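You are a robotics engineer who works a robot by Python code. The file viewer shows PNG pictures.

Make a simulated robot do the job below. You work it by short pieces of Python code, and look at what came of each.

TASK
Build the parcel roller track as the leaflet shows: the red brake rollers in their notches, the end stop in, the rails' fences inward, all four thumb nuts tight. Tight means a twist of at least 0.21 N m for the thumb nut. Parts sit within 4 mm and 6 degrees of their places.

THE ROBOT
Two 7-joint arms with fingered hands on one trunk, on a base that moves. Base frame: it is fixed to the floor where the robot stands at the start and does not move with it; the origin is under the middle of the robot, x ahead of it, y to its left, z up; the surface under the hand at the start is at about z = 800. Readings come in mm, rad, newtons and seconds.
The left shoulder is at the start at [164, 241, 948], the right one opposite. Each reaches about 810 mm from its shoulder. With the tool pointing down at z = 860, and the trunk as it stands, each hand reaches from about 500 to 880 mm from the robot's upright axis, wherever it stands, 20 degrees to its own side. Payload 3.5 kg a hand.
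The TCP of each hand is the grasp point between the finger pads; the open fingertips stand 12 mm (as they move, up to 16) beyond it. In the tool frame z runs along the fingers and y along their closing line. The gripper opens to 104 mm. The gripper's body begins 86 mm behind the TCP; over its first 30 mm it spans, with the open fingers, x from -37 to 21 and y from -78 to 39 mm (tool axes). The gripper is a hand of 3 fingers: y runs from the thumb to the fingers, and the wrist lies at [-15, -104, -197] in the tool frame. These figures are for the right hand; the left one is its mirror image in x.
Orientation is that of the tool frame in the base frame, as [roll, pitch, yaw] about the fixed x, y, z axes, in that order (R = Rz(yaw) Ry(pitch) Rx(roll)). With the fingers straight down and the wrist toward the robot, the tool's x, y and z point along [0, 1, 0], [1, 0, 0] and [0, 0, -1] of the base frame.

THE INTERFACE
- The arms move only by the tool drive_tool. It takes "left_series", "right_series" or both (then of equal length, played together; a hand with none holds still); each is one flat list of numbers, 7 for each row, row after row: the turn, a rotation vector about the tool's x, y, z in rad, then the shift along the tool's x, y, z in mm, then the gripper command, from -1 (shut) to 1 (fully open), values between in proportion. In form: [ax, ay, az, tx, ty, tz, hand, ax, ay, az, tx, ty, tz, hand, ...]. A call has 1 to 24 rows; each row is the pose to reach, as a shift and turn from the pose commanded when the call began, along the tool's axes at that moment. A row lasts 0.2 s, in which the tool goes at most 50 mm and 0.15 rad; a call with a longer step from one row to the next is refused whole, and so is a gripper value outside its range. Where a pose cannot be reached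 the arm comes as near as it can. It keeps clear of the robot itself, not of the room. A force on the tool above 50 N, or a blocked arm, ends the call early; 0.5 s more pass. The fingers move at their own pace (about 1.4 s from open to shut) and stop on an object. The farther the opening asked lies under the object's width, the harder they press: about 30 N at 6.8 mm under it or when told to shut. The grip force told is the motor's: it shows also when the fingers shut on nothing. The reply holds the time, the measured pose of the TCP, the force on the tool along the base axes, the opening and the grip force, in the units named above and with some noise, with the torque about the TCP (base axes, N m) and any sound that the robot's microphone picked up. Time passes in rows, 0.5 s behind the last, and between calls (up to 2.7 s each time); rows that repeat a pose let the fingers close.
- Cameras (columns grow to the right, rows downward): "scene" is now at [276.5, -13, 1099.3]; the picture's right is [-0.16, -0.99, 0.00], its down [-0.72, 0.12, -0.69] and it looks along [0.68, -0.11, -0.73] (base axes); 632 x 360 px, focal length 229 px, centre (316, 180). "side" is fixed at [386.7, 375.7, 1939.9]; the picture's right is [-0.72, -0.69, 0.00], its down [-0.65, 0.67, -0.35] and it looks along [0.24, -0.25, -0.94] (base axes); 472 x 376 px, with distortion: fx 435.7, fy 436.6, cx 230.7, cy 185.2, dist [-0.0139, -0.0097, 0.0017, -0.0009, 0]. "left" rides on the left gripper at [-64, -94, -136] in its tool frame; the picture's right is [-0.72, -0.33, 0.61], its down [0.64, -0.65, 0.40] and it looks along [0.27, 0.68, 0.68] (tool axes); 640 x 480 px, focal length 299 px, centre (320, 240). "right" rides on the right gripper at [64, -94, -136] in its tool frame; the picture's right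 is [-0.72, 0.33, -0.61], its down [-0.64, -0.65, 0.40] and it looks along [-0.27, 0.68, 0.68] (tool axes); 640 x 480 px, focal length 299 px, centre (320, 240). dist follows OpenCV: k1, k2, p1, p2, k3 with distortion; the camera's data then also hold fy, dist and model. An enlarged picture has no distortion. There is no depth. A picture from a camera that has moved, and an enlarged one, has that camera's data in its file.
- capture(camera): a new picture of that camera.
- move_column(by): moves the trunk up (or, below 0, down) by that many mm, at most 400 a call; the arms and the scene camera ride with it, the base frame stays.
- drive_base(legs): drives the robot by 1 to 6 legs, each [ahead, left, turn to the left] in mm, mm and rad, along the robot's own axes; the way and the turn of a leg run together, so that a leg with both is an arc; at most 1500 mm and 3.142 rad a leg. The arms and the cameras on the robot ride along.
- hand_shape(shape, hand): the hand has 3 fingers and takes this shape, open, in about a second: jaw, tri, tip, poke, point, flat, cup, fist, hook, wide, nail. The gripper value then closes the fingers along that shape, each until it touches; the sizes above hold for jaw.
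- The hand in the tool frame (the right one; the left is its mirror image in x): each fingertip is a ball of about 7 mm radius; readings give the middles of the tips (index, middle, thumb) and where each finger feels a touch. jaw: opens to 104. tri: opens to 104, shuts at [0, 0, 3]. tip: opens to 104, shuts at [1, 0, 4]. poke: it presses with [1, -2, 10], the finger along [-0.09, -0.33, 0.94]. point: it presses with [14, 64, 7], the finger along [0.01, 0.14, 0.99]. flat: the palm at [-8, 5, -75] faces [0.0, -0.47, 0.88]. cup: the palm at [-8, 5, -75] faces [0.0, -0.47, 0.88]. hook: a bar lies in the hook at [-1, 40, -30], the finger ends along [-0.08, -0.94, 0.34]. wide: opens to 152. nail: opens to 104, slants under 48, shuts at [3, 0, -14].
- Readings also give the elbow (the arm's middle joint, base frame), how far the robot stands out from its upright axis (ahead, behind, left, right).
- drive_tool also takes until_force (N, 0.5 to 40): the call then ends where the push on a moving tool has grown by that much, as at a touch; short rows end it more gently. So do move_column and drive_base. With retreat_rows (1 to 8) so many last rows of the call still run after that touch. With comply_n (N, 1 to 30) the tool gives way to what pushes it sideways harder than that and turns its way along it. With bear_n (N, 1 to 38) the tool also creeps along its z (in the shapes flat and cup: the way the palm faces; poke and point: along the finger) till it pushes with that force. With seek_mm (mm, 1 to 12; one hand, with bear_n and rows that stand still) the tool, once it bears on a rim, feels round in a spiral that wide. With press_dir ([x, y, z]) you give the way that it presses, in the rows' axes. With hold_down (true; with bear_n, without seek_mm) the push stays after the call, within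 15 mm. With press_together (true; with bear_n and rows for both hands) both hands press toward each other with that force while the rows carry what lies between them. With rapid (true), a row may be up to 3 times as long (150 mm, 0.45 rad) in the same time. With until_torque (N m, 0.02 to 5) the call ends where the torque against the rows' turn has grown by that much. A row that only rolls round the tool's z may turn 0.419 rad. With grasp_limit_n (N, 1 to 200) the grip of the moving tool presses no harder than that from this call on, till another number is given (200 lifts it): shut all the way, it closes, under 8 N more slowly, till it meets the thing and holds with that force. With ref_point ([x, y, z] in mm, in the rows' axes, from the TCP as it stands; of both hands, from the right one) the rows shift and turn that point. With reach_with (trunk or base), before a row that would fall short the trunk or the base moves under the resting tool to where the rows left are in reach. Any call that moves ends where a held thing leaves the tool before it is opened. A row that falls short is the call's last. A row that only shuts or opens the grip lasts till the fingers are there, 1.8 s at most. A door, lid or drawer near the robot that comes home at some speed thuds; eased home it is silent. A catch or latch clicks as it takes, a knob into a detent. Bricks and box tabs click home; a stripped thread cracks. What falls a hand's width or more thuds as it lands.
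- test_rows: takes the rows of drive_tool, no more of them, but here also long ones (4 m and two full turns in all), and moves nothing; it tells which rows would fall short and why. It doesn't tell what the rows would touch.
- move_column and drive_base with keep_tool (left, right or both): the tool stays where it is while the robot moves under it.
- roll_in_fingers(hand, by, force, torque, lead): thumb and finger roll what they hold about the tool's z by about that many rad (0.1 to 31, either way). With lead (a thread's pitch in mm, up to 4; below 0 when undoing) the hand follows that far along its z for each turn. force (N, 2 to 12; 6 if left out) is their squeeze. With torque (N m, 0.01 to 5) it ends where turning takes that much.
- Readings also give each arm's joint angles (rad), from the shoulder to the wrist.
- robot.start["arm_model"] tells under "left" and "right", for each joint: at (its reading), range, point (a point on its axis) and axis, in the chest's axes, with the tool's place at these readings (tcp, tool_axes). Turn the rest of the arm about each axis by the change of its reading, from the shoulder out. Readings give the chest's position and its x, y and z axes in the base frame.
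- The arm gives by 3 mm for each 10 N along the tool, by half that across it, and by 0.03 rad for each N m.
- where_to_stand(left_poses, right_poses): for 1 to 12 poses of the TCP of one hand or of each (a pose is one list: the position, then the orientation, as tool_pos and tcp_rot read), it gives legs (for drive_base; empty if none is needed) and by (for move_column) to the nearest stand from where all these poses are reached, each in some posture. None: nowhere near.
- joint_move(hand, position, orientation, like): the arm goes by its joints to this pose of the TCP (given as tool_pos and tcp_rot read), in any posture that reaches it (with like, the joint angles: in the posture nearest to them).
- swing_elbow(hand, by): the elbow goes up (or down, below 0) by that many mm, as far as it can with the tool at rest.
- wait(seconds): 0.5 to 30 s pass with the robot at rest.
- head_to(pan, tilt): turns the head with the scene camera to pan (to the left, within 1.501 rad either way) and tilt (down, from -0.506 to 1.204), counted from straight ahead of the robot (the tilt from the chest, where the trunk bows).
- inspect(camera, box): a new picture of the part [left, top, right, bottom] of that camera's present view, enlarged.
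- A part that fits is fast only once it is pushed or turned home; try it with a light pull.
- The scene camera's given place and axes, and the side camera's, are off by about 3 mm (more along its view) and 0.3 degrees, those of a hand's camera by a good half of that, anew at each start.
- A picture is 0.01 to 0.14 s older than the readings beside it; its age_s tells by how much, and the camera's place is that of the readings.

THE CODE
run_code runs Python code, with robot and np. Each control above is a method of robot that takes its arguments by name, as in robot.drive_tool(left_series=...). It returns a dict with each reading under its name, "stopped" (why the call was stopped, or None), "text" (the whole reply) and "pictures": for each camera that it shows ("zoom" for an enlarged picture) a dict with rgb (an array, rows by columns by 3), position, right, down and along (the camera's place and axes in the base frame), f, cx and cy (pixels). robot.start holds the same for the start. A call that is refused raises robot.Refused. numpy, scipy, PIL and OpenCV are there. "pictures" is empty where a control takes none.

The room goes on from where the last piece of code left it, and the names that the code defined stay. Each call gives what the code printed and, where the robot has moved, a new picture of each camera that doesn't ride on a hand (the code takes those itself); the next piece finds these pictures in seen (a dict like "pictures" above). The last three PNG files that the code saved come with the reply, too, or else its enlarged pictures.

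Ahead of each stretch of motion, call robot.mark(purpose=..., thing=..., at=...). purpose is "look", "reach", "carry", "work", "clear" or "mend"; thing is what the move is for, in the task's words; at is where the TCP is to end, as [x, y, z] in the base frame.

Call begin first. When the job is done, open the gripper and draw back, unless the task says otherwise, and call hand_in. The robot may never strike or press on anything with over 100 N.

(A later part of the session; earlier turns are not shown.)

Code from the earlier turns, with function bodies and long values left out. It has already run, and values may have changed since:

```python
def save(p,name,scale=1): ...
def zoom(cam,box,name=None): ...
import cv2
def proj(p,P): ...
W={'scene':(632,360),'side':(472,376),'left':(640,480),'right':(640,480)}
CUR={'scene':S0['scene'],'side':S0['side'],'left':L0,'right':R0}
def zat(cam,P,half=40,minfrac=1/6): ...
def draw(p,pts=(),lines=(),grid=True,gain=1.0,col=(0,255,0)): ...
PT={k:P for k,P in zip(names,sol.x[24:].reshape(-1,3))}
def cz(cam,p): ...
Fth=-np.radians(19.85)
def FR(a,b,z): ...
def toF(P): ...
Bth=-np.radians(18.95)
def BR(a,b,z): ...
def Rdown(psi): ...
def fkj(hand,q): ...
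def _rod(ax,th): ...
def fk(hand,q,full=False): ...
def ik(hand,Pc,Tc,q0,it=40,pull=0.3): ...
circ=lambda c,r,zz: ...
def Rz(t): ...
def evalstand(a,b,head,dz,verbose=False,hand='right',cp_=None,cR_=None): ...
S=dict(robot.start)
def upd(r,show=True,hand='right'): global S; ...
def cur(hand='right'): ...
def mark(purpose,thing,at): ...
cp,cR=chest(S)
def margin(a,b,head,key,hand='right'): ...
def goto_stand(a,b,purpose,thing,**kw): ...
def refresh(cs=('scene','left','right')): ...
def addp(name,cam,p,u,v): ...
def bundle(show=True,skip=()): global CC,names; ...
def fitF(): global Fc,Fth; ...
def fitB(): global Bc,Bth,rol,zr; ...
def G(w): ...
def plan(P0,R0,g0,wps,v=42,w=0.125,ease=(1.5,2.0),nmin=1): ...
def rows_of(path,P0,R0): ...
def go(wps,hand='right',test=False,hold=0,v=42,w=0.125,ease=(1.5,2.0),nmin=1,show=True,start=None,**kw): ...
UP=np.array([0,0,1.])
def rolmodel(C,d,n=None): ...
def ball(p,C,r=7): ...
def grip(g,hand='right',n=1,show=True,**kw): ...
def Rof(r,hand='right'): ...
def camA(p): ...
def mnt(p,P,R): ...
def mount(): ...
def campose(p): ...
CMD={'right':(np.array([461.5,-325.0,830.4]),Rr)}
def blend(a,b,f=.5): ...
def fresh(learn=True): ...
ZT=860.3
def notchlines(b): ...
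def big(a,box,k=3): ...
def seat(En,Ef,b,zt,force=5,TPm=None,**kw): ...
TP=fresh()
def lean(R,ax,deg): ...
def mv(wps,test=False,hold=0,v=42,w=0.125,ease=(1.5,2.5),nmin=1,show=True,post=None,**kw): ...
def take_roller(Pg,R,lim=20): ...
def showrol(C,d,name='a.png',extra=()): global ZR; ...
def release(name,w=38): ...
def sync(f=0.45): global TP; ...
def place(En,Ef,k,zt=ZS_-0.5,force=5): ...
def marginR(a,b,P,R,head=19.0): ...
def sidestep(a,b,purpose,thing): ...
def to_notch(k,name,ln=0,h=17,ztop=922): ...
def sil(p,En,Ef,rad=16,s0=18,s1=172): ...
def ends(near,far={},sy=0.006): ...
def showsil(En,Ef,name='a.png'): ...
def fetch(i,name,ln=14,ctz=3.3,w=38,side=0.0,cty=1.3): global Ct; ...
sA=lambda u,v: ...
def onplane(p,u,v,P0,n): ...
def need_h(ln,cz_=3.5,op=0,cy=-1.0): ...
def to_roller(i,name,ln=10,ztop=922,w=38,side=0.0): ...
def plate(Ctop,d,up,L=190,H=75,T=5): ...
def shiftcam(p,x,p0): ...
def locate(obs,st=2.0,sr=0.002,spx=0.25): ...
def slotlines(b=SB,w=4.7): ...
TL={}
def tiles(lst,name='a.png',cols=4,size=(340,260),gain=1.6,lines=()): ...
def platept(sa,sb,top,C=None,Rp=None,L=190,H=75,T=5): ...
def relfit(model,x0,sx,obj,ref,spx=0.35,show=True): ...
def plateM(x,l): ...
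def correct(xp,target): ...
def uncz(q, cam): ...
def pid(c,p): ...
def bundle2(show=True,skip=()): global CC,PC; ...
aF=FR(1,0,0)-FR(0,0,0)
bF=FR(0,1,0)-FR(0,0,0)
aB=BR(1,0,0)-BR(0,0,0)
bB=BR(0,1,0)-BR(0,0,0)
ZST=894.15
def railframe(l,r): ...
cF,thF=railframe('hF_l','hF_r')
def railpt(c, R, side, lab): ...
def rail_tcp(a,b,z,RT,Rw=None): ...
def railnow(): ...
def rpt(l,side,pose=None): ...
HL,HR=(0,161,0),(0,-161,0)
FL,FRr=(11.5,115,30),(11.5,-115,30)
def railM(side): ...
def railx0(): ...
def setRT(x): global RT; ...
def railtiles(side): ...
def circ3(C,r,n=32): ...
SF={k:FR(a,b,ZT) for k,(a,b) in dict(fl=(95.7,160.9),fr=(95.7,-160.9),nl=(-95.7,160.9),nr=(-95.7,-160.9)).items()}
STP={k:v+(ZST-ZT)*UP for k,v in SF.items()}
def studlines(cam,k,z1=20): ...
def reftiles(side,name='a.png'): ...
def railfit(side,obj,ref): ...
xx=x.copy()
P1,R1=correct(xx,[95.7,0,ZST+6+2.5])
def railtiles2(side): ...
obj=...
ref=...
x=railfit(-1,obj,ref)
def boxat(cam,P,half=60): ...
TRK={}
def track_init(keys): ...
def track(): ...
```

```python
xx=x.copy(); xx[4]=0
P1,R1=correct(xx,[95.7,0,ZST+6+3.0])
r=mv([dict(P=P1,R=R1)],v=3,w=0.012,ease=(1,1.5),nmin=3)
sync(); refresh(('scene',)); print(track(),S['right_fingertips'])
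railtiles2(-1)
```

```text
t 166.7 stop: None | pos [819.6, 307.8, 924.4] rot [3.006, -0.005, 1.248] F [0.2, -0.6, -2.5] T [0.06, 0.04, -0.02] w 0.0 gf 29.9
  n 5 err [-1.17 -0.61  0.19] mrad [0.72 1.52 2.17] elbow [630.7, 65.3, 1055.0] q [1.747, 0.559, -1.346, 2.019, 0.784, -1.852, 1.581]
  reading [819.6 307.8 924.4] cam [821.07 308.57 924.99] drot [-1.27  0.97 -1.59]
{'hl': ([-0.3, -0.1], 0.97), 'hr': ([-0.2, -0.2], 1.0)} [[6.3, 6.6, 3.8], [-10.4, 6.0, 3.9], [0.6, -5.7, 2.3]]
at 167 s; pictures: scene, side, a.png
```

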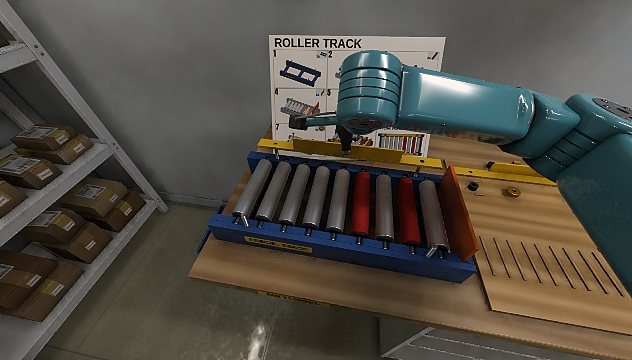

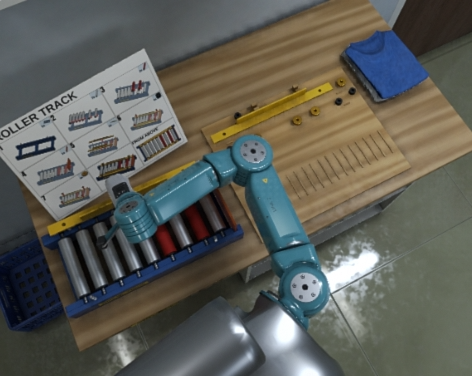

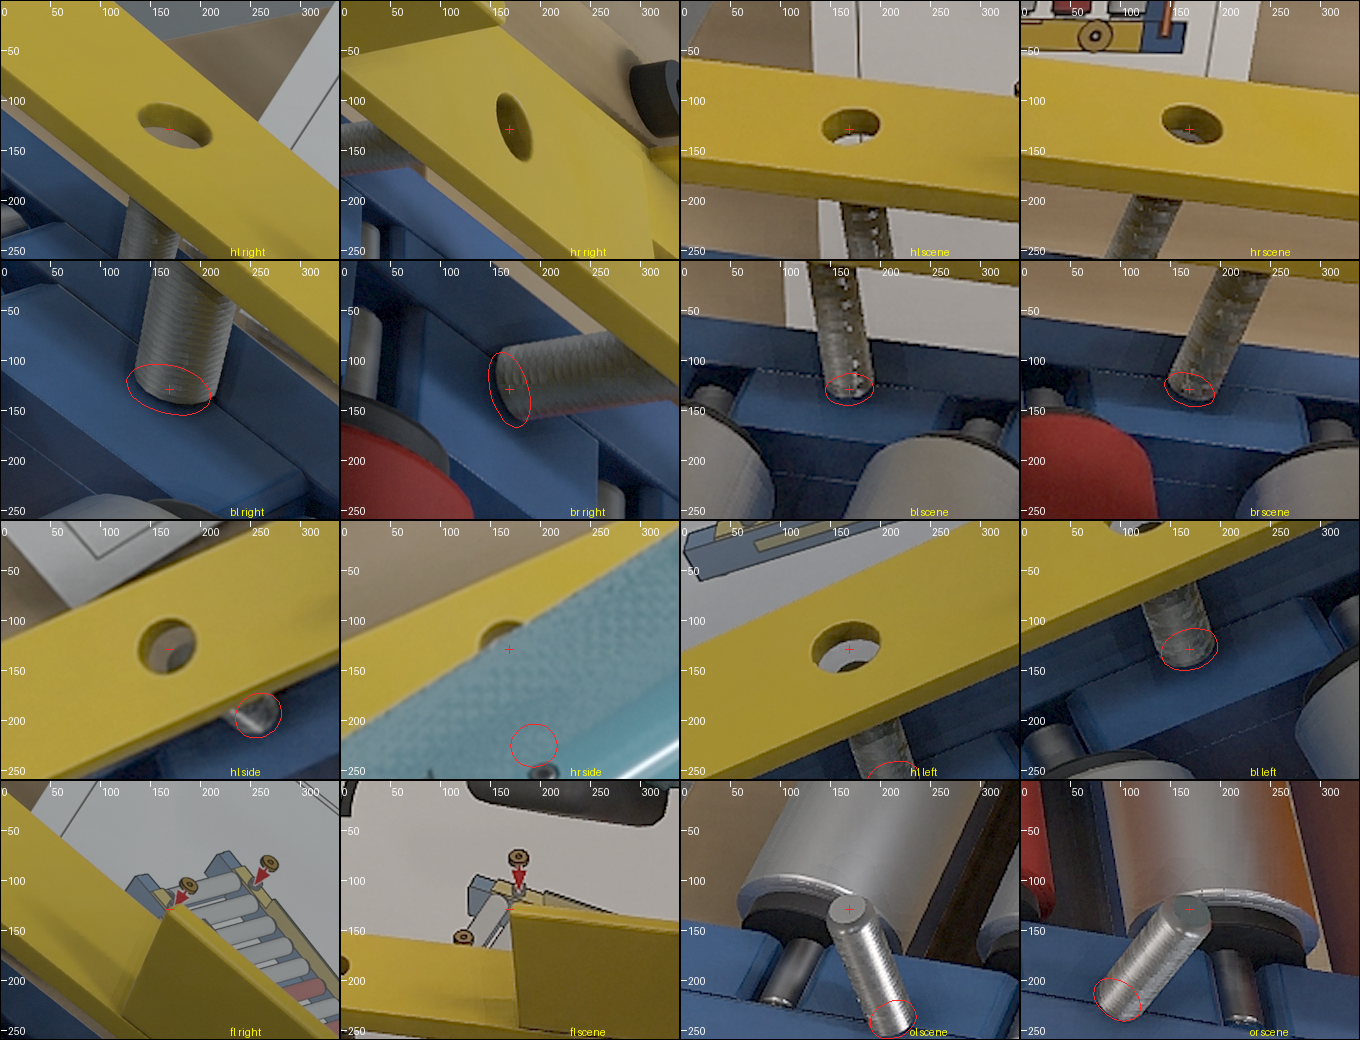

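```python
obj=[('hl','right',175,126,HL),('hr','right',174,127,HR),('fl','right',176,125,FL),('hl','scene',171,126,HL),('hr','scene',172,124,HR),('hl','side',166.5,126.5,HL),('hl','left',166,127,HL),('fl','scene',171,124,FL)]
ref=[('bl','right',174,122),('br','right',173,123),('bl','scene',169.5,127),('br','scene',170,127),('bl','left',164,129),('ol','scene',166,129),('or','scene',168,128)]
x=railfit(-1,obj,ref); setRT(x)
xx=x.copy(); xx[4]=0; xx[3]*=0.5
P1,R1=correct(xx,[95.7,0,ZST+6+1.5])
if abs(x[5])<0.008 and abs(x[0]-95.7)<1.5 and abs(x[1])<1.5:
    r=mv([dict(P=P1,R=R1,r=.5),dict(P=P1-7*UP)],v=2.5,w=0.012,ease=(.5,1),until_force=3)
    sync(); refresh(('scene',)); print(track(),S['right_fingertips'])
    tiles([('hl','right',rpt(HL,-1),6),('hr','right',rpt(HR,-1),6),('hl','scene',rpt(HL,-1),6),('hr','scene',rpt(HR,-1),6)])
```

```text
res {'hlri': [0.1, -0.0], 'hrri': [0.1, -0.1], 'flri': [0.1, -0.1], 'hlsc': [-0.1, -0.0], 'hrsc': [0.1, 0.3], 'hlsi': [0.1, 0.0], 'hlle': [0.0, 0.0], 'flsc': [-0.1, 0.2], 'blri': [-0.1, 0.2], 'brri': [-0.1, 0.1], 'blsc': [-0.2, -0.1], 'brsc': [-0.1, -0.1], 'blle': [0.0, -0.0], 'olsc': [0.3, -0.3], 'orsc': [0.2, -0.0]}
x [95.6217, -0.5194, 903.5487, -0.0009, 0.0244, -0.0] sd [0.2762, 0.216, 0.3253, 0.0021, 0.0104, 0.002]
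{'left': [-0.4, -0.4, -0.2], 'right': [-0.5, -0.1, -0.5], 'scene': [-0.0, -0.6, -0.3], 'side': [-0.4, -0.3, -0.2]}
hole bottom - stud top [-0.23 -0.42  3.26]
hole bottom - stud top [-0.22 -0.62  3.54]
rail in tool [-0.81  7.66 22.12] [-0.38  9.21 -1.23]
t 168.0 stop: None | pos [819.3, 309.9, 915.3] rot [3.005, -0.004, 1.249] F [0.4, -0.3, -2.1] T [0.01, -0.02, -0.04] w 0.0 gf 29.8
  n 5 err [-1.52  1.14 -0.23] mrad [-0.99  0.13  2.54] elbow [633.4, 68.1, 1048.2] q [1.728, 0.56, -1.356, 2.025, 0.763, -1.843, 1.592]
  reading [819.3 309.9 915.3] cam [819.72 309.07 916.08] drot [-0.12  0.52 -0.98]
{'hl': ([-1.4, -0.9], 0.66), 'hr': ([-1.0, -0.9], 0.88)} [[6.3, 6.6, 3.8], [-10.4, 6.0, 3.9], [0.6, -5.7, 2.3]]
at 168 s; pictures: scene, side, a.png
```

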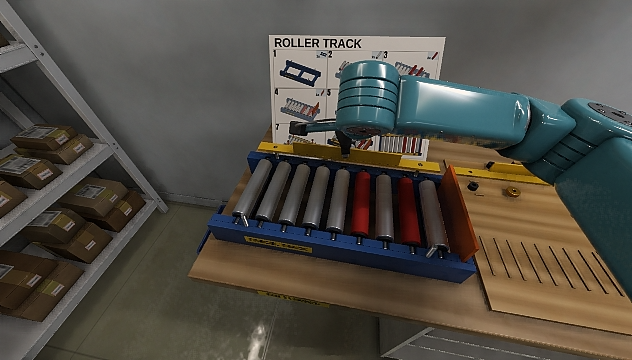

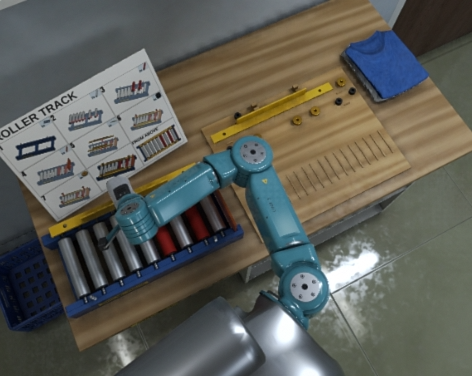

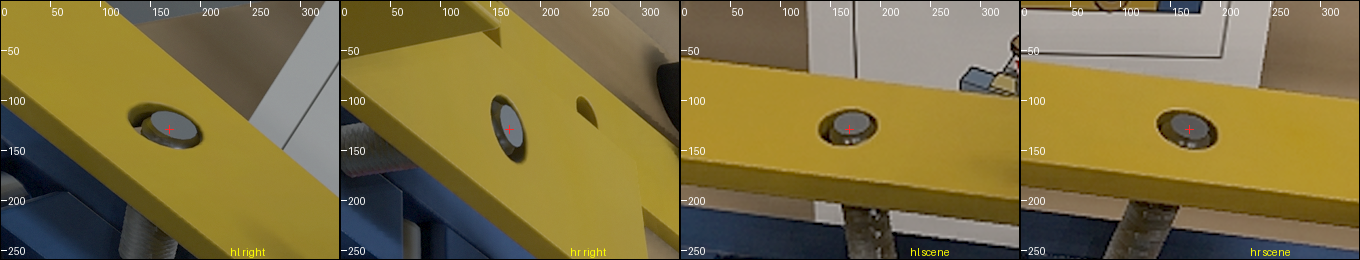

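```python
P0=CMD['right'][0]
r=mv([dict(P=P0-31*UP-0.4*bF+0.4*aF)],v=5,ease=(.5,1),until_force=6)
sync(); refresh(('scene',)); print(toF(railnow()[0]),track())
tiles([('hl','right',rpt(HL,-1),4),('hr','right',rpt(HR,-1),4),('hl','scene',rpt(HL,-1),3),('hr','scene',rpt(HR,-1),3),('m','scene',TP[0]-10*UP,3),('m','right',TP[0]-10*UP,3)],cols=3,size=(440,330))
```

```text
t 169.7 stop: None | pos [820.8, 308.1, 887.8] rot [3.001, -0.005, 1.246] F [0.2, -0.7, 2.4] T [0.01, 0.07, -0.04] w 0.0 gf 30.0
  n 7 err [ 0.33 -0.48  3.2 ] mrad [-0.84 -4.15 -1.4 ] elbow [626.1, 66.8, 1029.2] q [1.67, 0.565, -1.391, 2.023, 0.695, -1.805, 1.611]
  reading [820.8 308.1 887.8] cam [821.29 307.39 887.22] drot [-0.11  0.89  0.22]
[ 95.84  -0.56 865.05] {'hl': ([-2.1, 23.4], 0.8), 'hr': ([3.6, -19.1], 0.72)}
at 170 s; pictures: scene, side, a.png
```

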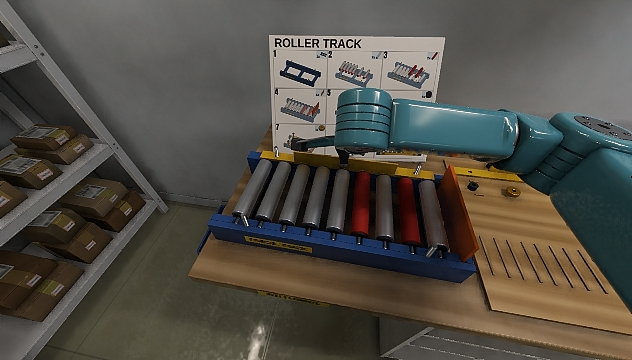

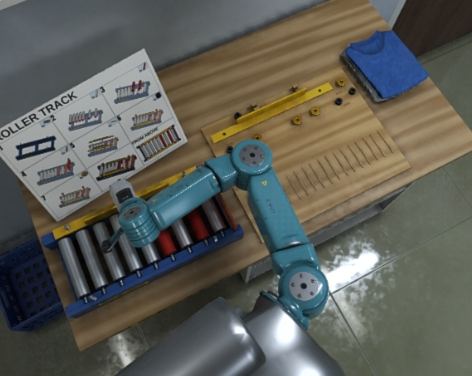

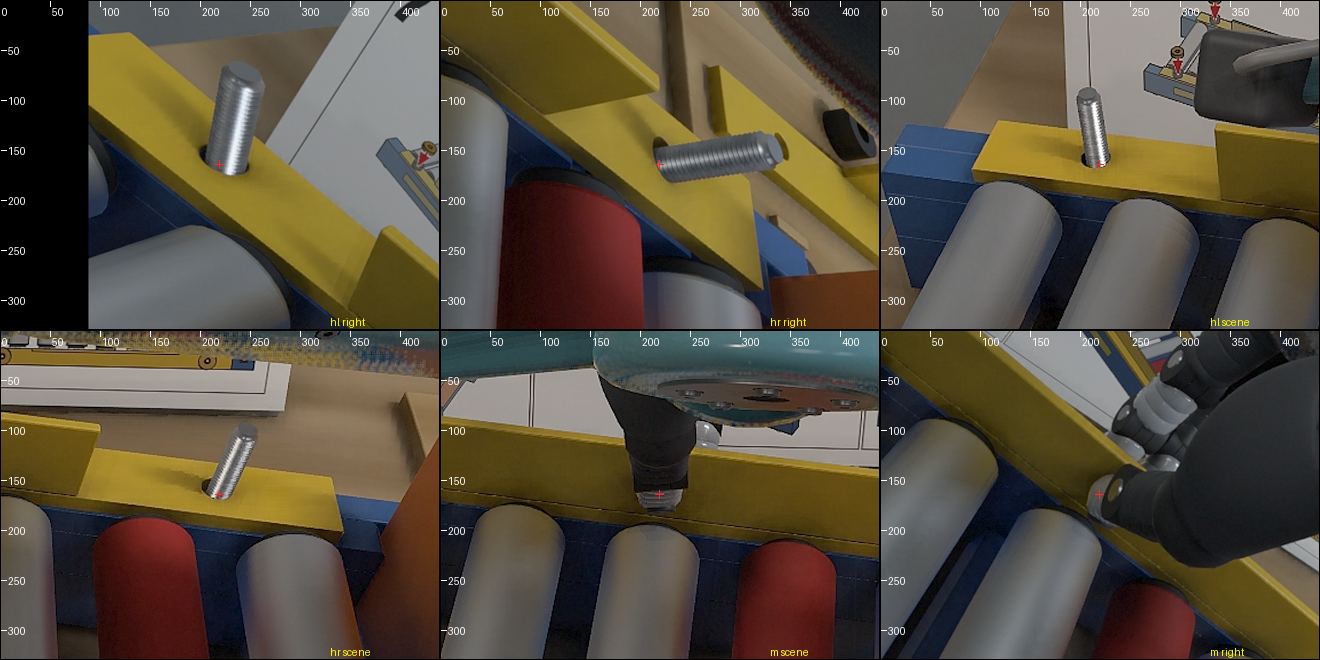

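```python
release('rail',20)
RFr=Rdown(thF); PgF=cF+Rz(thF)@np.array([11.5,0,0]); PgF[2]=838; PgF=PgF+RFr@np.array([1.0,0.3,0])
P0=CMD['right'][0]
mark('reach','rail',PgF)
r=mv([dict(P=[P0[0],P0[1],948],r=25,s=.7),dict(P=BR(240,270,950),g=G(24),r=80),dict(P=np.array([PgF[0],PgF[1],925]),R=RFr,r=40),dict(P=PgF+33*UP,s=.6)])
sync(); refresh(('scene',))
lst=[('hl','right',PT['hF_l'],8),('hr','right',PT['hF_r'],8),('sp4','right',PT['sp4'],8),('nut1','right',PT['nut1'],8)]
tiles(lst)
z=cz('scene',zat('scene',FR(40,-20,866),135)); save(draw(z,gain=1.5,grid=False),'b.png',2)
```

```text
t 171.8 stop: None | pos [820.8, 308.0, 888.1] rot [3.001, -0.005, 1.246] F [-0.2, -0.3, -0.1] T [0.02, 0.0, 0.0] w 19.2 gf 0.0
  tips [[6.7, 17.1, 4.0], [-10.8, 16.5, 3.9], [-0.1, -17.6, 3.2]]
t 175.8 stop: None | pos [766.8, -184.1, 870.8] rot [3.141, 0.001, 1.238] F [-0.6, 0.0, 0.2] T [-0.02, 0.03, 0.02] w 23.5 gf 0.0
  n 18 err [ 0.13 -0.36 -0.2 ] mrad [-1.14 -0.23 -1.64] elbow [391.9, -100.9, 1069.8] q [1.482, 1.564, -1.229, 1.429, 1.419, -0.934, 0.25]
  reading [ 766.8 -184.1  870.8] cam [ 768.18 -184.01  869.47] drot [-1.38 -1.01 -0.15]
at 176 s; pictures: scene, side, a.png, b.png
```

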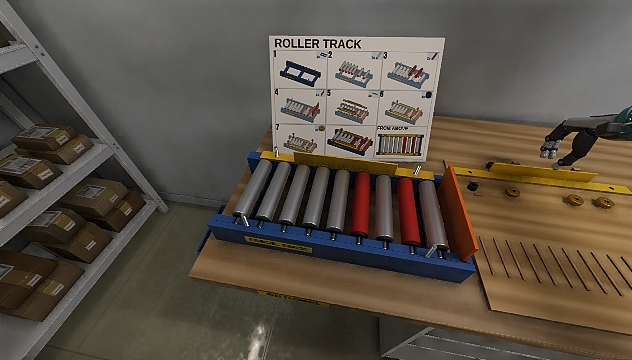

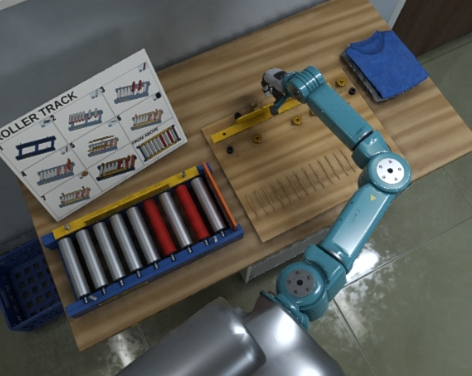

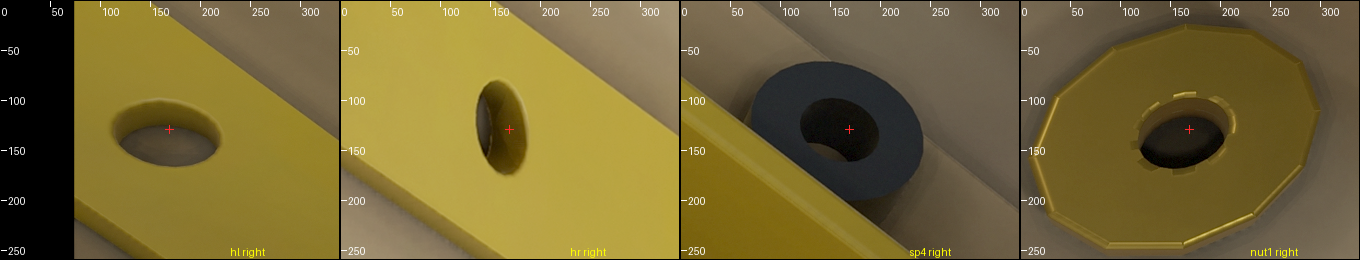

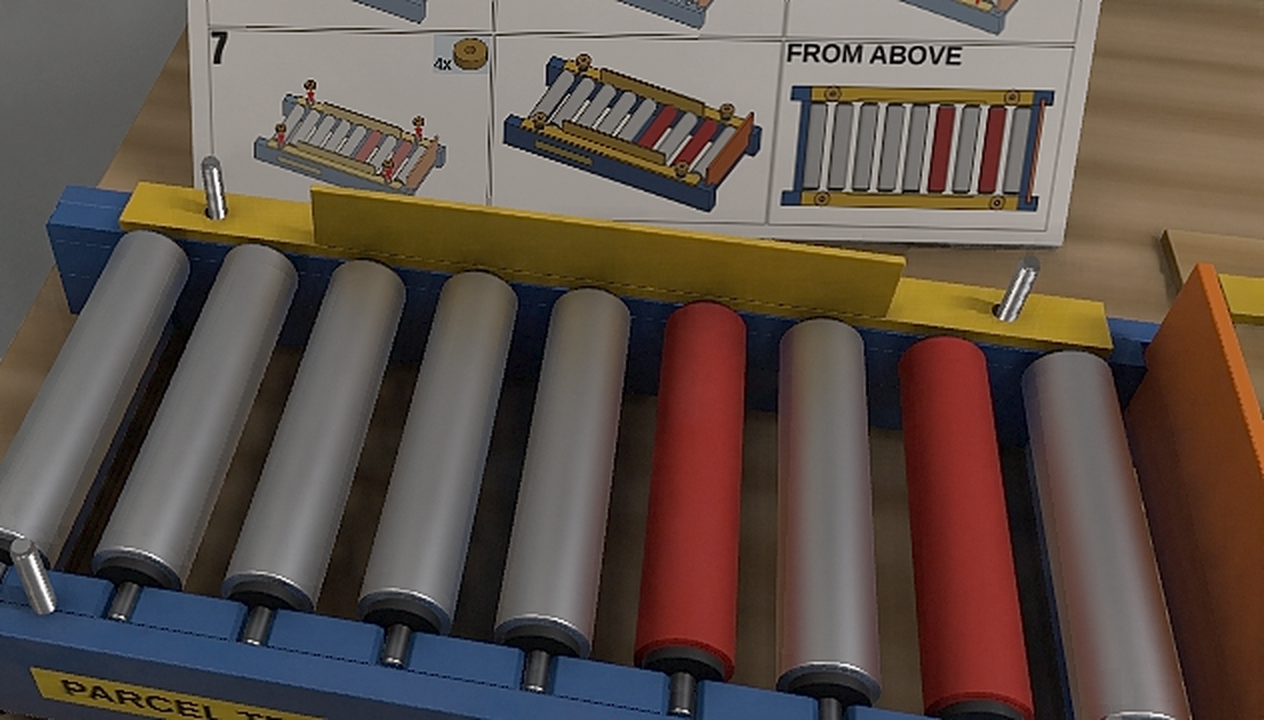

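```python
for k,kk,u,v in [('hF_l','hl',166,132.5),('hF_r','hr',162,127.5),('nut1','nut1',165,132),('sp4','sp4',159,130)]: addp(k,'right',uncz(TL[kk,'right'],'right'),u,v)
PgF=PgF+0.4*bB-0.3*aB
r=mv([dict(P=PgF+18*UP,R=RFr,g=G(22),r=5),dict(P=PgF,g=G(18))],v=12,ease=(1,1.5),post=-1,grasp_limit_n=30)
print(S['right_fingertips'],S.get('right_touch'))
sync()
P,R=TP; RT=(R.T@(cF-P),R.T@Rz(thF)); print(RT[0])
if r['stopped'] is None and 'right_touch' in S and len(S['right_touch'])==3:
    P0=CMD['right'][0]
    mark('carry','rail',rail_tcp(-95.7,0,ZT+6,RT)[0])
    r=mv([dict(P=P0+100*UP,r=45,s=.6),dict(P=P0+125*UP+25*bB-70*aB,s=.8)])
    sync(); refresh(('scene',))
    tiles([('hl','right',rpt(HL,1),6),('hr','right',rpt(HR,1),6),('fl','right',rpt(FL,1),6),('fr','right',rpt(FRr,1),6),('hl','scene',rpt(HL,1),5),('fl','scene',rpt(FL,1),5),('hl','side',rpt(HL,1),4),('hr','side',rpt(HR,1),4)])
```

```text
t 178.7 stop: None | pos [765.8, -183.4, 836.3] rot [3.141, 0.003, 1.237] F [0.4, -0.8, 0.9] T [-0.06, 0.03, -0.03] w 0.0 gf 30.3
  n 5 err [-0.71 -0.14 -1.7 ] mrad [-3.03  0.42 -2.64] elbow [392.5, -100.3, 1063.7] q [1.415, 1.562, -1.272, 1.433, 1.415, -0.827, 0.279]
[[7.0, 5.7, 4.6], [-10.2, 5.6, 2.3], [1.3, -6.7, 1.9]] [[6.3, 1.2, 4.6], [-9.3, 2.0, 2.6], [0.1, -2.0, 2.2]]
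  reading [ 765.8 -183.4  836.3] cam [ 766.88 -182.51  836.88] drot [ 3.16 -2.07  1.5 ]
[ -1.5  -11.39  22.75]
t 180.8 stop: None | pos [709.5, -138.2, 962.1] rot [3.141, 0.003, 1.237] F [0.1, 0.1, -2.0] T [0.01, -0.04, 0.02] w 0.0 gf 30.2
  n 8 err [ 1.11 -1.51 -0.27] mrad [-2.38  0.7  -1.79] elbow [332.2, -100.0, 1092.0] q [1.557, 1.761, -1.054, 1.768, 1.435, -1.201, 0.386]
  reading [ 709.5 -138.2  962.1] cam [ 708.5  -137.99  961.76] drot [ 1.83 -0.19  0.29]
at 181 s; pictures: scene, side, a.png
```

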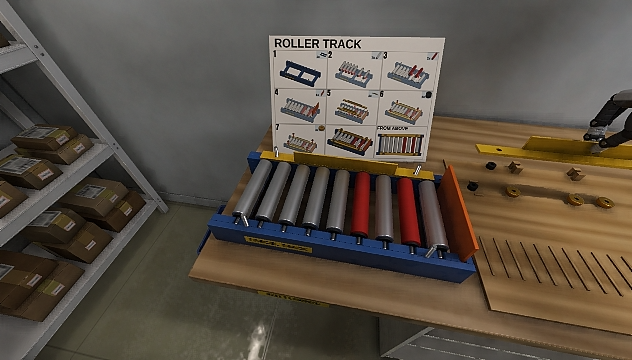

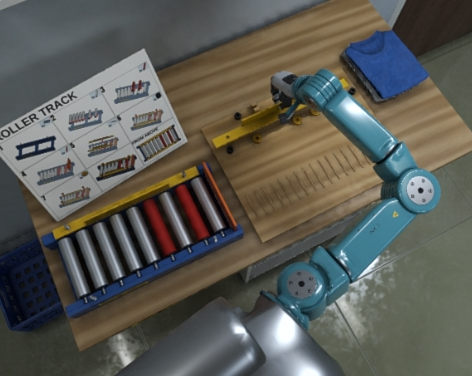

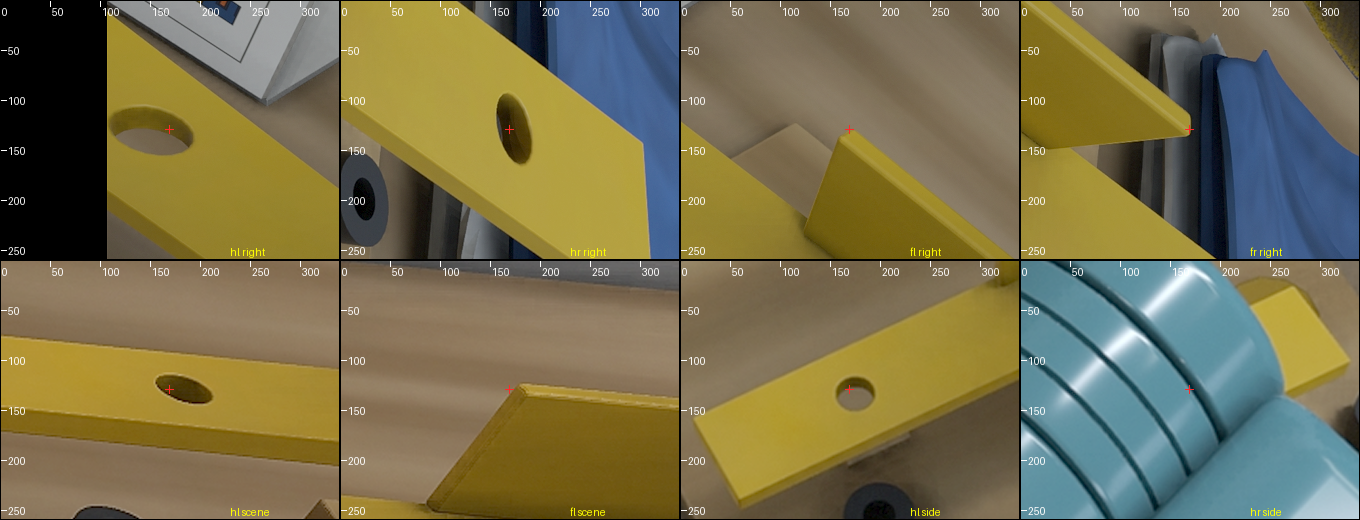

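```python
obj=[('hl','right',151,130,HL),('hr','right',174,129,HR),('fl','right',167,133,FL),('fr','right',170,127,FRr),('hl','scene',184,129,HL),('fl','scene',182,126,FL),('hl','side',175,134,HL)]
x=relfit(railM(1),railx0(),np.array([3,3,3,.1,.05,.05]),obj,[]); setRT(x)
Ph,Rh=rail_tcp(-95.7,0,ZST+6+6,RT)
wp=[dict(P=np.array([Ph[0],Ph[1],960]),R=Rh,r=18),dict(P=Ph,s=.4)]
r=mv(wp,v=38)
sync(); refresh(('scene','left'))
track_init({'hr':rpt(HR,1)})
railtiles2(1); save(CUR['right'],'b.png')
```

```text
res {'hlri': [0.0, 0.2], 'hrri': [-0.4, 0.0], 'flri': [-0.1, -0.3], 'frri': [0.5, 0.0], 'hlsc': [0.1, -0.1], 'flsc': [-0.1, 0.1], 'hlsi': [0.0, 0.0]}
x [118.449, -459.0753, 940.6699, 0.0063, 0.0323, 0.026] sd [1.1077, 0.9404, 1.3494, 0.0034, 0.0092, 0.0027]
{'right': [0.6, 0.3, -0.0], 'scene': [0.2, -0.1, -0.2], 'side': [-0.1, -0.0, -0.0]}
rail in tool [ -1.67 -12.49  21.5 ] [0.44 1.87 0.73]
17 rows: right hand would fall short: row 9, 10, 11 (row 9: joint 4 at its end (1 is at the shoulder); short by 20.0 mm and 0.0 rad; another posture of the arm reaches the last pose; with reach_with the robot looks for a place from which the rows are in reach)
right fingertips at the last pose, as now bent (base frame): [[667.0, 372.0, 925.0], [663.0, 356.0, 926.0], [654.0, 371.0, 927.0]]
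Traceback (most recent call last):
  File "code87", line 6, in <module>
    r=mv(wp,v=38)
  File "code33", line 16, in mv
    if not test: raise Exception('reach')
                 ^^^^^^^^^^^^^^^^^^^^^^^^
Exception: reach
at 181 s; pictures: scene, side
```

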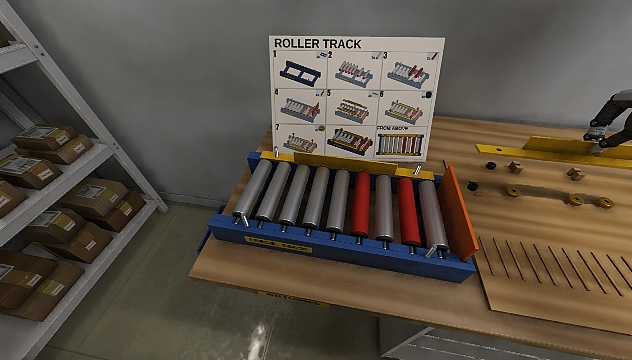

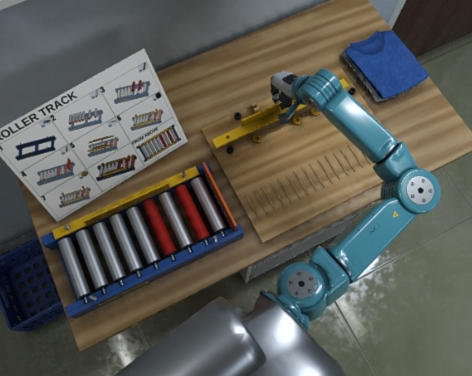

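```python
P0=CMD['right'][0]
wp=[dict(P=FR(40,-70,960),R=Rh,r=90),dict(P=np.array([Ph[0],Ph[1],955]),r=18),dict(P=Ph,s=.4)]
path=mv(wp+[dict(P=Ph-42*UP)],v=40,test=True)
def marginP(a,b,head,P,psis):
    o=BR(a,b,0); H=Rz(Bth+np.radians(head)); cP=o+H@cp; cM=H@cR; out=[]
    for psi in psis:
        q,err,m,pts=ik('right',cM.T@(P-cP),cM.T@Rdown(Fth+np.radians(psi)),[1.7,1.1,-1.4,1.7,1.4,-1.2,0.5-np.radians(psi)*.7],it=22)
        ext=np.linalg.norm(pts[5]-pts[1]); out.append(round(min(m,(545-ext)/100) if err<2 else -err/100,2))
    return out
for st in [(-355,450,19),(-400,400,19),(-390,340,19),(-420,380,25)]:
    print(st)
    for k in ['stud_nr','stud_fr','stud_nl','stud_fl']: print('  ',k,np.array(marginP(*st,PT[k],[0,30,60,90,120])))
    for k in ['sp3','nut4','sp2','nut3','sp1']: print('  ',k,np.array(marginP(*st,PT[k],[-60,-30,0,30,60])))
```

```text
18 rows: every row is in reach
right fingertips at the last pose, as now bent (base frame): [[667.0, 372.0, 883.0], [662.0, 356.0, 884.0], [654.0, 371.0, 885.0]]
(-355, 450, 19)
   stud_nr [-1.45 -1.79 -1.09 -0.11  0.17]
   stud_fr [0.29 0.34 0.53 0.74 0.43]
   stud_nl [0.26 0.46 0.51 0.61 0.64]
   stud_fl [ 0.43  0.61  0.63  0.25 -0.28]
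   sp3 [-0.11 -0.22 -0.34 -0.72 -1.83]
   nut4 [-0.29 -0.36 -0.74 -1.56 -2.13]
   sp2 [ 0.37  0.29 -0.08 -0.6  -1.19]
   nut3 [ 0.76  0.77  0.53  0.02 -0.32]
   sp1 [0.2  0.44 0.45 0.6  0.85]
(-400, 400, 19)
   stud_nr [-0.51 -0.7  -0.2   0.15  0.37]
   stud_fr [0.47 0.56 0.74 0.7  0.28]
   stud_nl [0.18 0.37 0.51 0.55 0.46]
   stud_fl [-0.2   0.05 -0.03 -0.02 -0.59]
   sp3 [-0.1  -0.14 -0.26 -1.16 -1.77]
   nut4 [-0.32 -0.33 -0.47 -1.13 -1.84]
   sp2 [ 0.34  0.33  0.01 -0.3  -1.07]
   nut3 [ 0.65  0.81  0.55  0.06 -0.19]
   sp1 [0.23 0.47 0.61 0.74 0.84]
(-390, 340, 19)
   stud_nr [ 0.   -0.33 -0.04  0.17  0.39]
   stud_fr [0.44 0.59 0.74 0.74 0.29]
   stud_nl [-0.28  0.17  0.31  0.34  0.05]
   stud_fl [-1.74 -0.34 -0.37 -0.45 -0.9 ]
   sp3 [ 0.34  0.34  0.02 -0.24 -1.04]
   nut4 [ 0.09  0.12 -0.16 -0.48 -1.18]
   sp2 [ 0.7   0.79  0.5   0.   -0.32]
   nut3 [ 0.52  0.81  0.88  0.52 -0.02]
   sp1 [0.2  0.38 0.56 0.66 0.88]
(-420, 380, 25)
   stud_nr [-0.49 -0.68 -0.18  0.16  0.37]
   stud_fr [0.46 0.57 0.75 0.71 0.27]
   stud_nl [0.29 0.48 0.62 0.66 0.45]
   stud_fl [-0.2   0.04 -0.04 -0.03 -0.6 ]
   sp3 [-0.11 -0.15 -0.19 -0.99 -1.69]
   nut4 [-0.34 -0.35 -0.63 -1.46 -2.08]
   sp2 [ 0.32  0.32 -0.01 -0.4  -1.14]
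   nut3 [ 0.68  0.8   0.53  0.05 -0.25]
   sp1 [0.22 0.48 0.62 0.75 0.83]
at 181 s; pictures: scene, side
```

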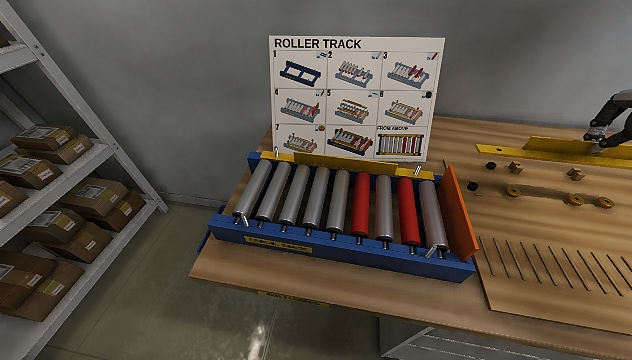

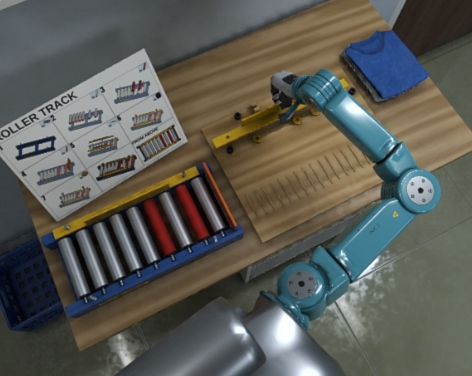

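```python
r=mv(wp,v=40)
sync(); refresh(('scene','left'))
track_init({'hr':rpt(HR,1)})
railtiles2(1); save(CUR['right'],'b.png')
```

```text
t 185.3 stop: None | pos [659.7, 367.7, 927.1] rot [3.108, 0.005, 1.212] F [0.3, -0.5, -2.7] T [0.0, -0.03, -0.01] w 0.0 gf 29.8
  n 17 err [-2.57  0.47 -0.93] mrad [ 2.05 -1.65  0.13] elbow [619.0, 141.5, 1211.7] q [2.356, 0.311, -1.777, 2.358, 1.426, -1.681, 2.354]
  reading [659.7 367.7 927.1] cam [660.58 367.97 927.57] drot [ 0.38  1.86 -0.86]
at 185 s; pictures: scene, side, a.png, b.png
```

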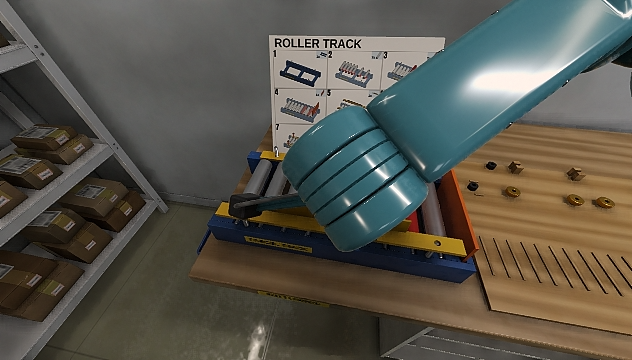

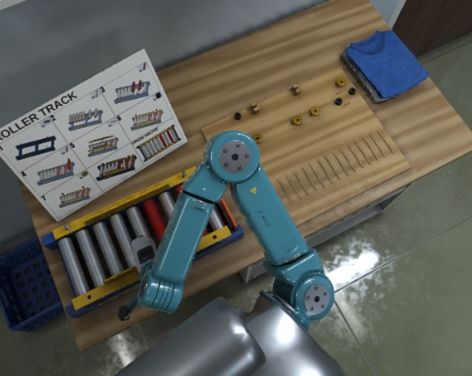

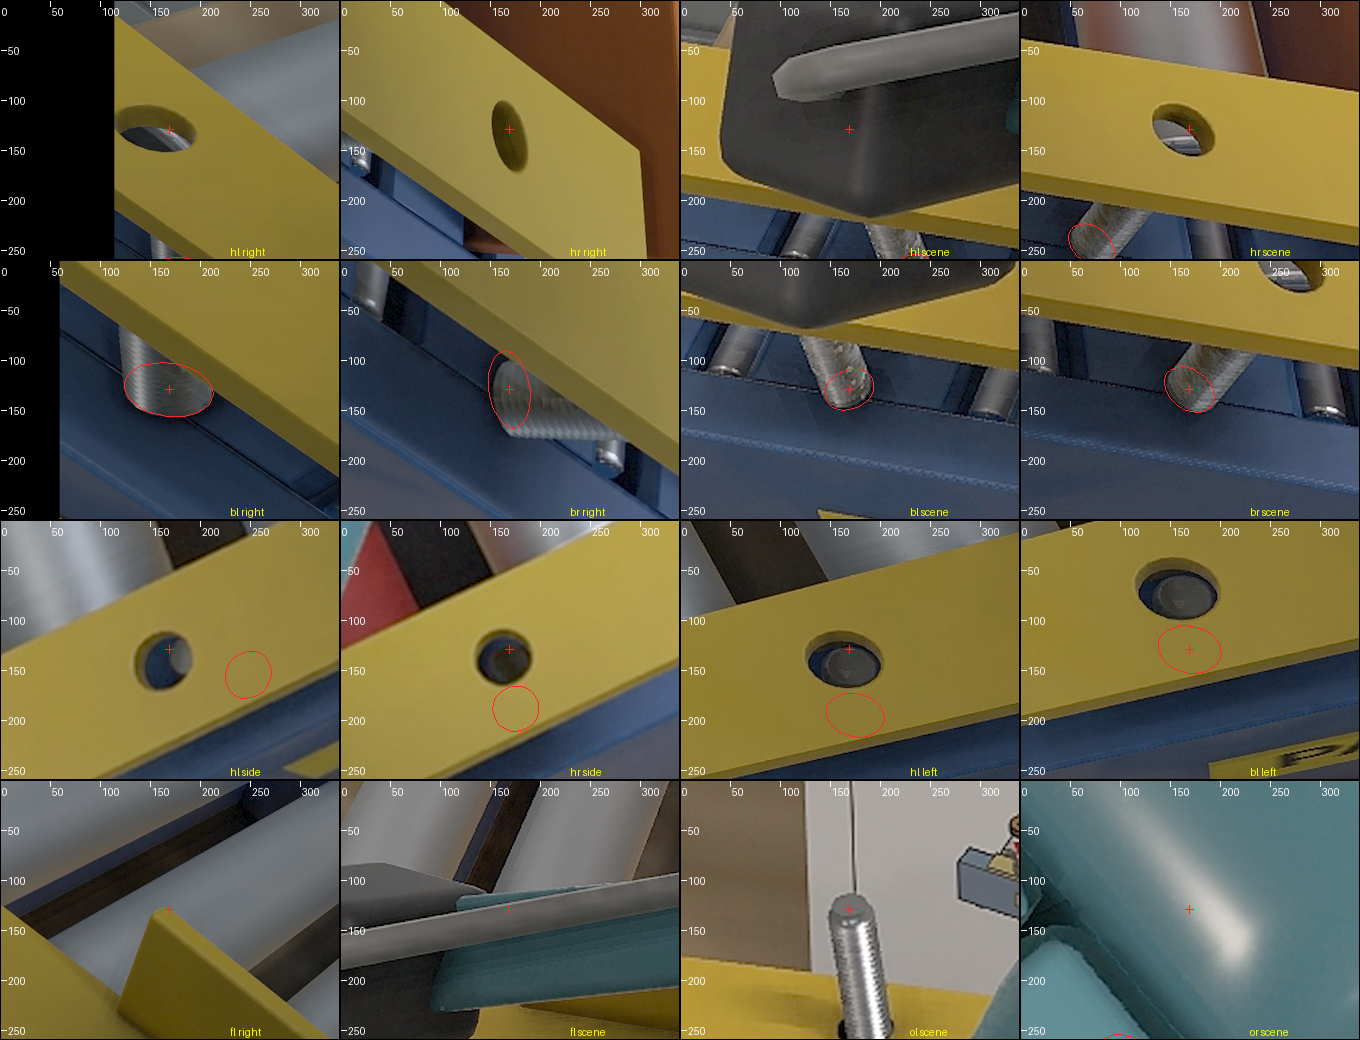

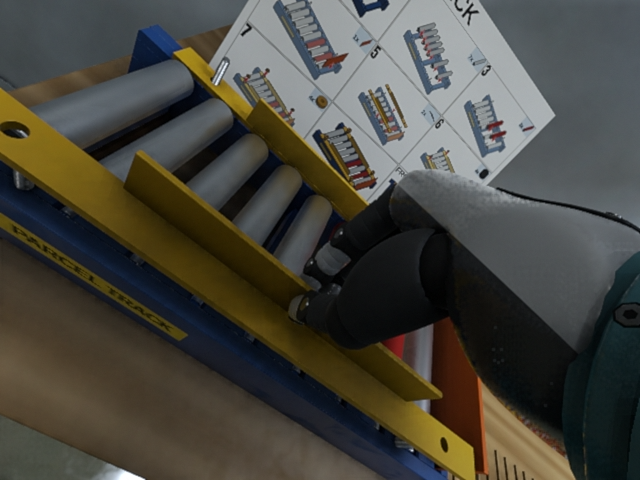

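```python
obj=[('hl','right',156,128.5,HL),('hr','right',170,136,HR),('fl','right',160,129,FL),('hr','scene',163.5,130,HR),('hl','side',163,141,HL),('hr','side',163,137,HR),('hl','left',163.5,139,HL)]
ref=[('bl','right',167,130),('br','right',171,137),('bl','scene',168,129),('br','scene',169,129),('ol','scene',169,127),('hl','left',171,145,STP['nl']),('hr','side',168,142,STP['nr'])]
x=railfit(1,obj,ref); setRT(x)
xx=x.copy(); xx[4]*=0.3
P1,R1=correct(xx,[-95.7,0,ZST+6+2.5])
r=mv([dict(P=P1,R=R1)],v=2.5,w=0.012,ease=(.5,1),nmin=3)
sync(); refresh(('scene',)); print(track())
railtiles2(1)
```

```text
res {'hlri': [-0.0, 0.1], 'hrri': [-0.0, 0.0], 'flri': [-0.1, -0.2], 'hrsc': [-0.0, -0.0], 'hlsi': [0.1, -0.2], 'hrsi': [-0.1, 0.1], 'hlle': [-0.1, 0.0], 'blri': [0.1, 0.1], 'brri': [0.1, -0.0], 'blsc': [0.0, -0.1], 'brsc': [0.1, 0.0], 'olsc': [-0.1, 0.1]}
x [-97.421, 1.2824, 905.7376, -0.0031, 0.0137, 0.0001] sd [0.1895, 0.2097, 0.3525, 0.0024, 0.0211, 0.0012]
{'left': [0.2, -0.0, 0.0], 'right': [0.6, 0.2, -0.5], 'scene': [0.2, -0.1, -0.2], 'side': [0.1, -0.3, -0.3]}
hole bottom - stud top [-1.83  1.36  5.08]
hole bottom - stud top [-1.78  1.16  6.09]
rail in tool [ -0.36 -13.24  21.56] [0.2  2.66 0.75]
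t 186.1 stop: None | pos [662.3, 366.7, 925.9] rot [3.11, 0.005, 1.212] F [0.0, 0.1, -3.1] T [0.01, -0.04, -0.02] w 0.0 gf 29.8
  n 3 err [-0.09  1.02  1.22] mrad [0.2  5.47 0.41] elbow [620.5, 134.3, 1212.1] q [2.349, 0.318, -1.785, 2.363, 1.414, -1.679, 2.354]
  reading [662.3 366.7 925.9] cam [661.12 366.25 925.36] drot [-0.9  -0.63 -0.01]
{'hl': ([-31.7, -10.3], 0.57), 'hr': ([0.0, -0.3], 1.0)}
at 186 s; pictures: scene, side, a.png
```

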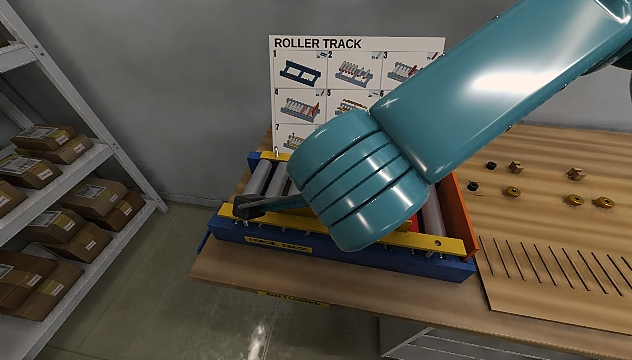

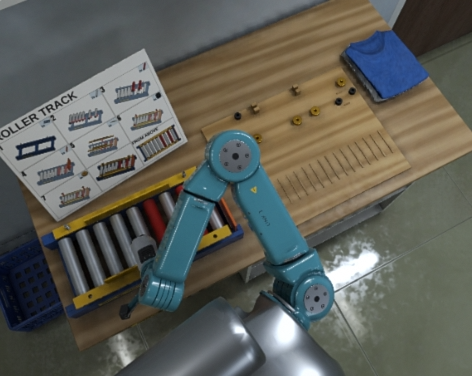

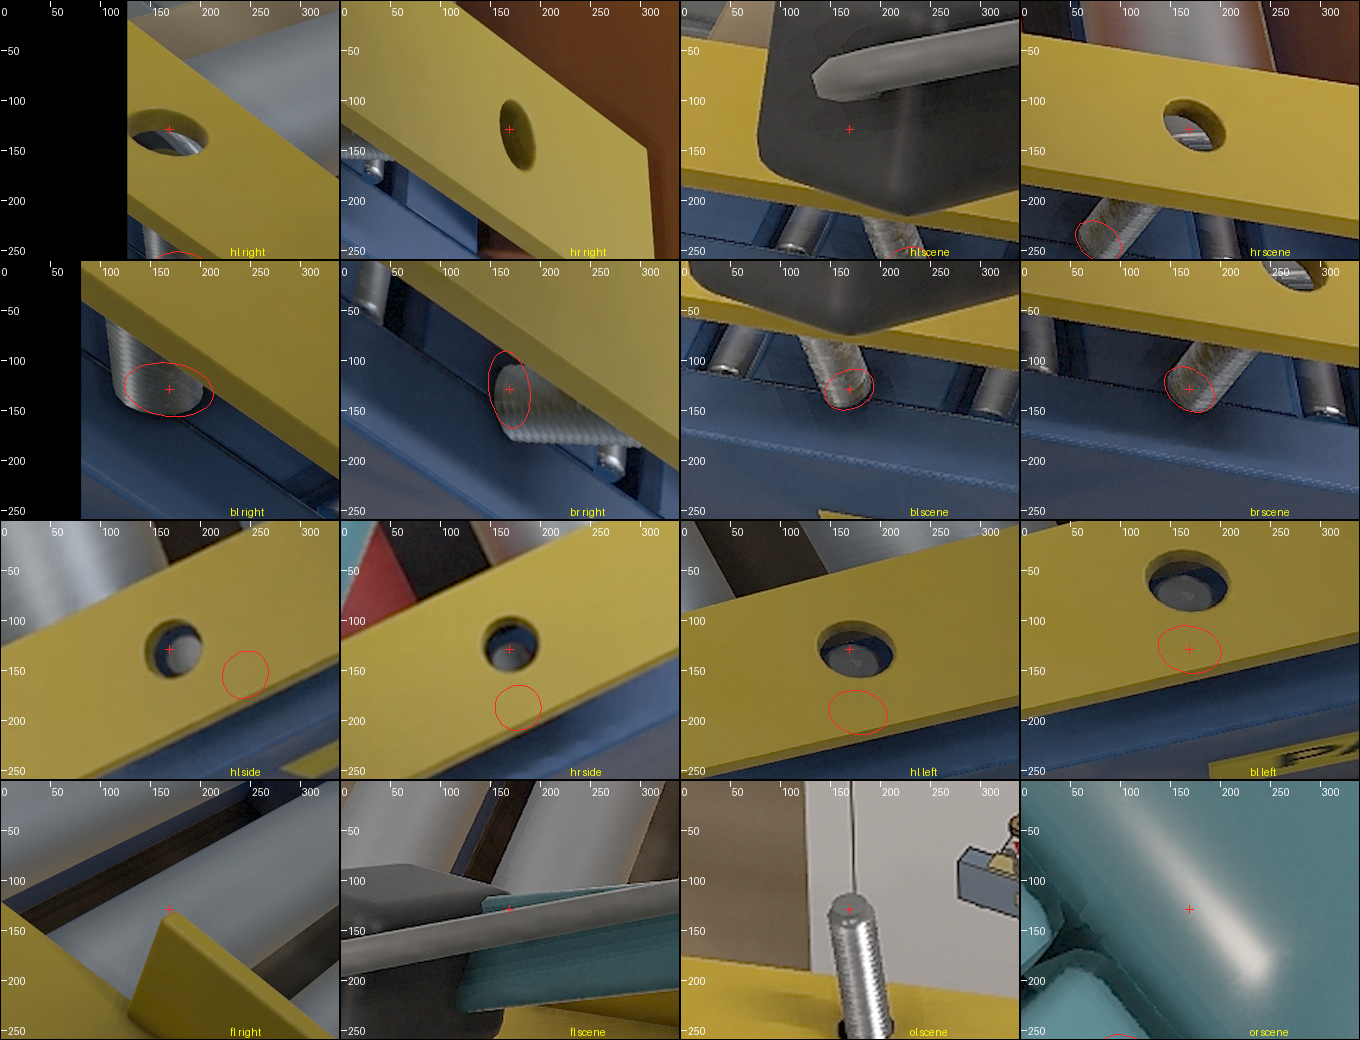

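```python
obj=[('hl','right',169,132,HL),('hr','right',177.5,135,HR),('fl','right',172,133,FL),('hr','scene',174,125,HR),('hl','side',173,129,HL),('hr','side',170,124,HR),('hl','left',176,129,HL)]
ref=[('bl','right',158,127),('br','right',173,141),('bl','scene',168,129),('br','scene',169,129),('ol','scene',169,127),('hl','left',172,143,STP['nl']),('hr','side',171,140,STP['nr'])]
x=railfit(1,obj,ref); setRT(x)
xx=x.copy(); xx[4]=0; xx[3]*=0.5
P1,R1=correct(xx,[-95.7,0,ZST+6+1.5])
TRK.pop('hl',None)
if abs(x[5])<0.008 and abs(x[0]+95.7)<1.5 and abs(x[1])<1.5:
    r=mv([dict(P=P1,R=R1,r=.5),dict(P=P1-7.5*UP)],v=2.5,w=0.012,ease=(.5,1),until_force=3)
    sync(); refresh(('scene',)); print(track(),S['right_fingertips'])
    tiles([('hl','right',rpt(HL,1),6),('hr','right',rpt(HR,1),6),('hl','left',rpt(HL,1),6),('hr','scene',rpt(HR,1),6)])
```

```text
res {'hlri': [-0.1, 0.1], 'hrri': [-0.0, -0.0], 'flri': [-0.1, -0.2], 'hrsc': [0.0, 0.0], 'hlsi': [0.1, -0.2], 'hrsi': [-0.2, 0.3], 'hlle': [0.0, -0.1], 'blri': [0.1, 0.1], 'brri': [0.0, 0.0], 'blsc': [0.0, -0.1], 'brsc': [0.0, -0.0], 'olsc': [-0.1, 0.1]}
x [-95.5926, -0.7311, 902.8344, -0.0026, 0.0173, 0.0022] sd [0.1921, 0.2058, 0.3486, 0.0024, 0.0208, 0.0012]
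{'left': [0.2, -0.1, 0.1], 'right': [1.1, -0.4, -1.2], 'scene': [0.1, -0.1, -0.2], 'side': [0.1, -0.3, -0.3]}
hole bottom - stud top [-0.35 -0.65  2.28]
hole bottom - stud top [ 0.35 -0.85  3.1 ]
rail in tool [ -1.29 -12.67  21.85] [0.1  2.97 0.86]
t 187.4 stop: None | pos [662.0, 366.0, 916.5] rot [3.108, 0.005, 1.212] F [0.0, 0.3, -2.0] T [0.04, -0.03, 0.01] w 0.0 gf 29.8
  n 5 err [-0.21 -0.71  0.08] mrad [-1.6   1.71  2.39] elbow [623.6, 137.8, 1206.4] q [2.332, 0.311, -1.805, 2.368, 1.388, -1.676, 2.37]
  reading [662.  366.  916.5] cam [662.55 365.39 915.74] drot [-0.53  2.01  1.08]
{'hr': ([0.0, -0.3], 0.79)} [[5.8, 4.9, 4.1], [-10.2, 5.6, 2.3], [1.3, -6.7, 1.9]]
at 187 s; pictures: scene, side, a.png
```

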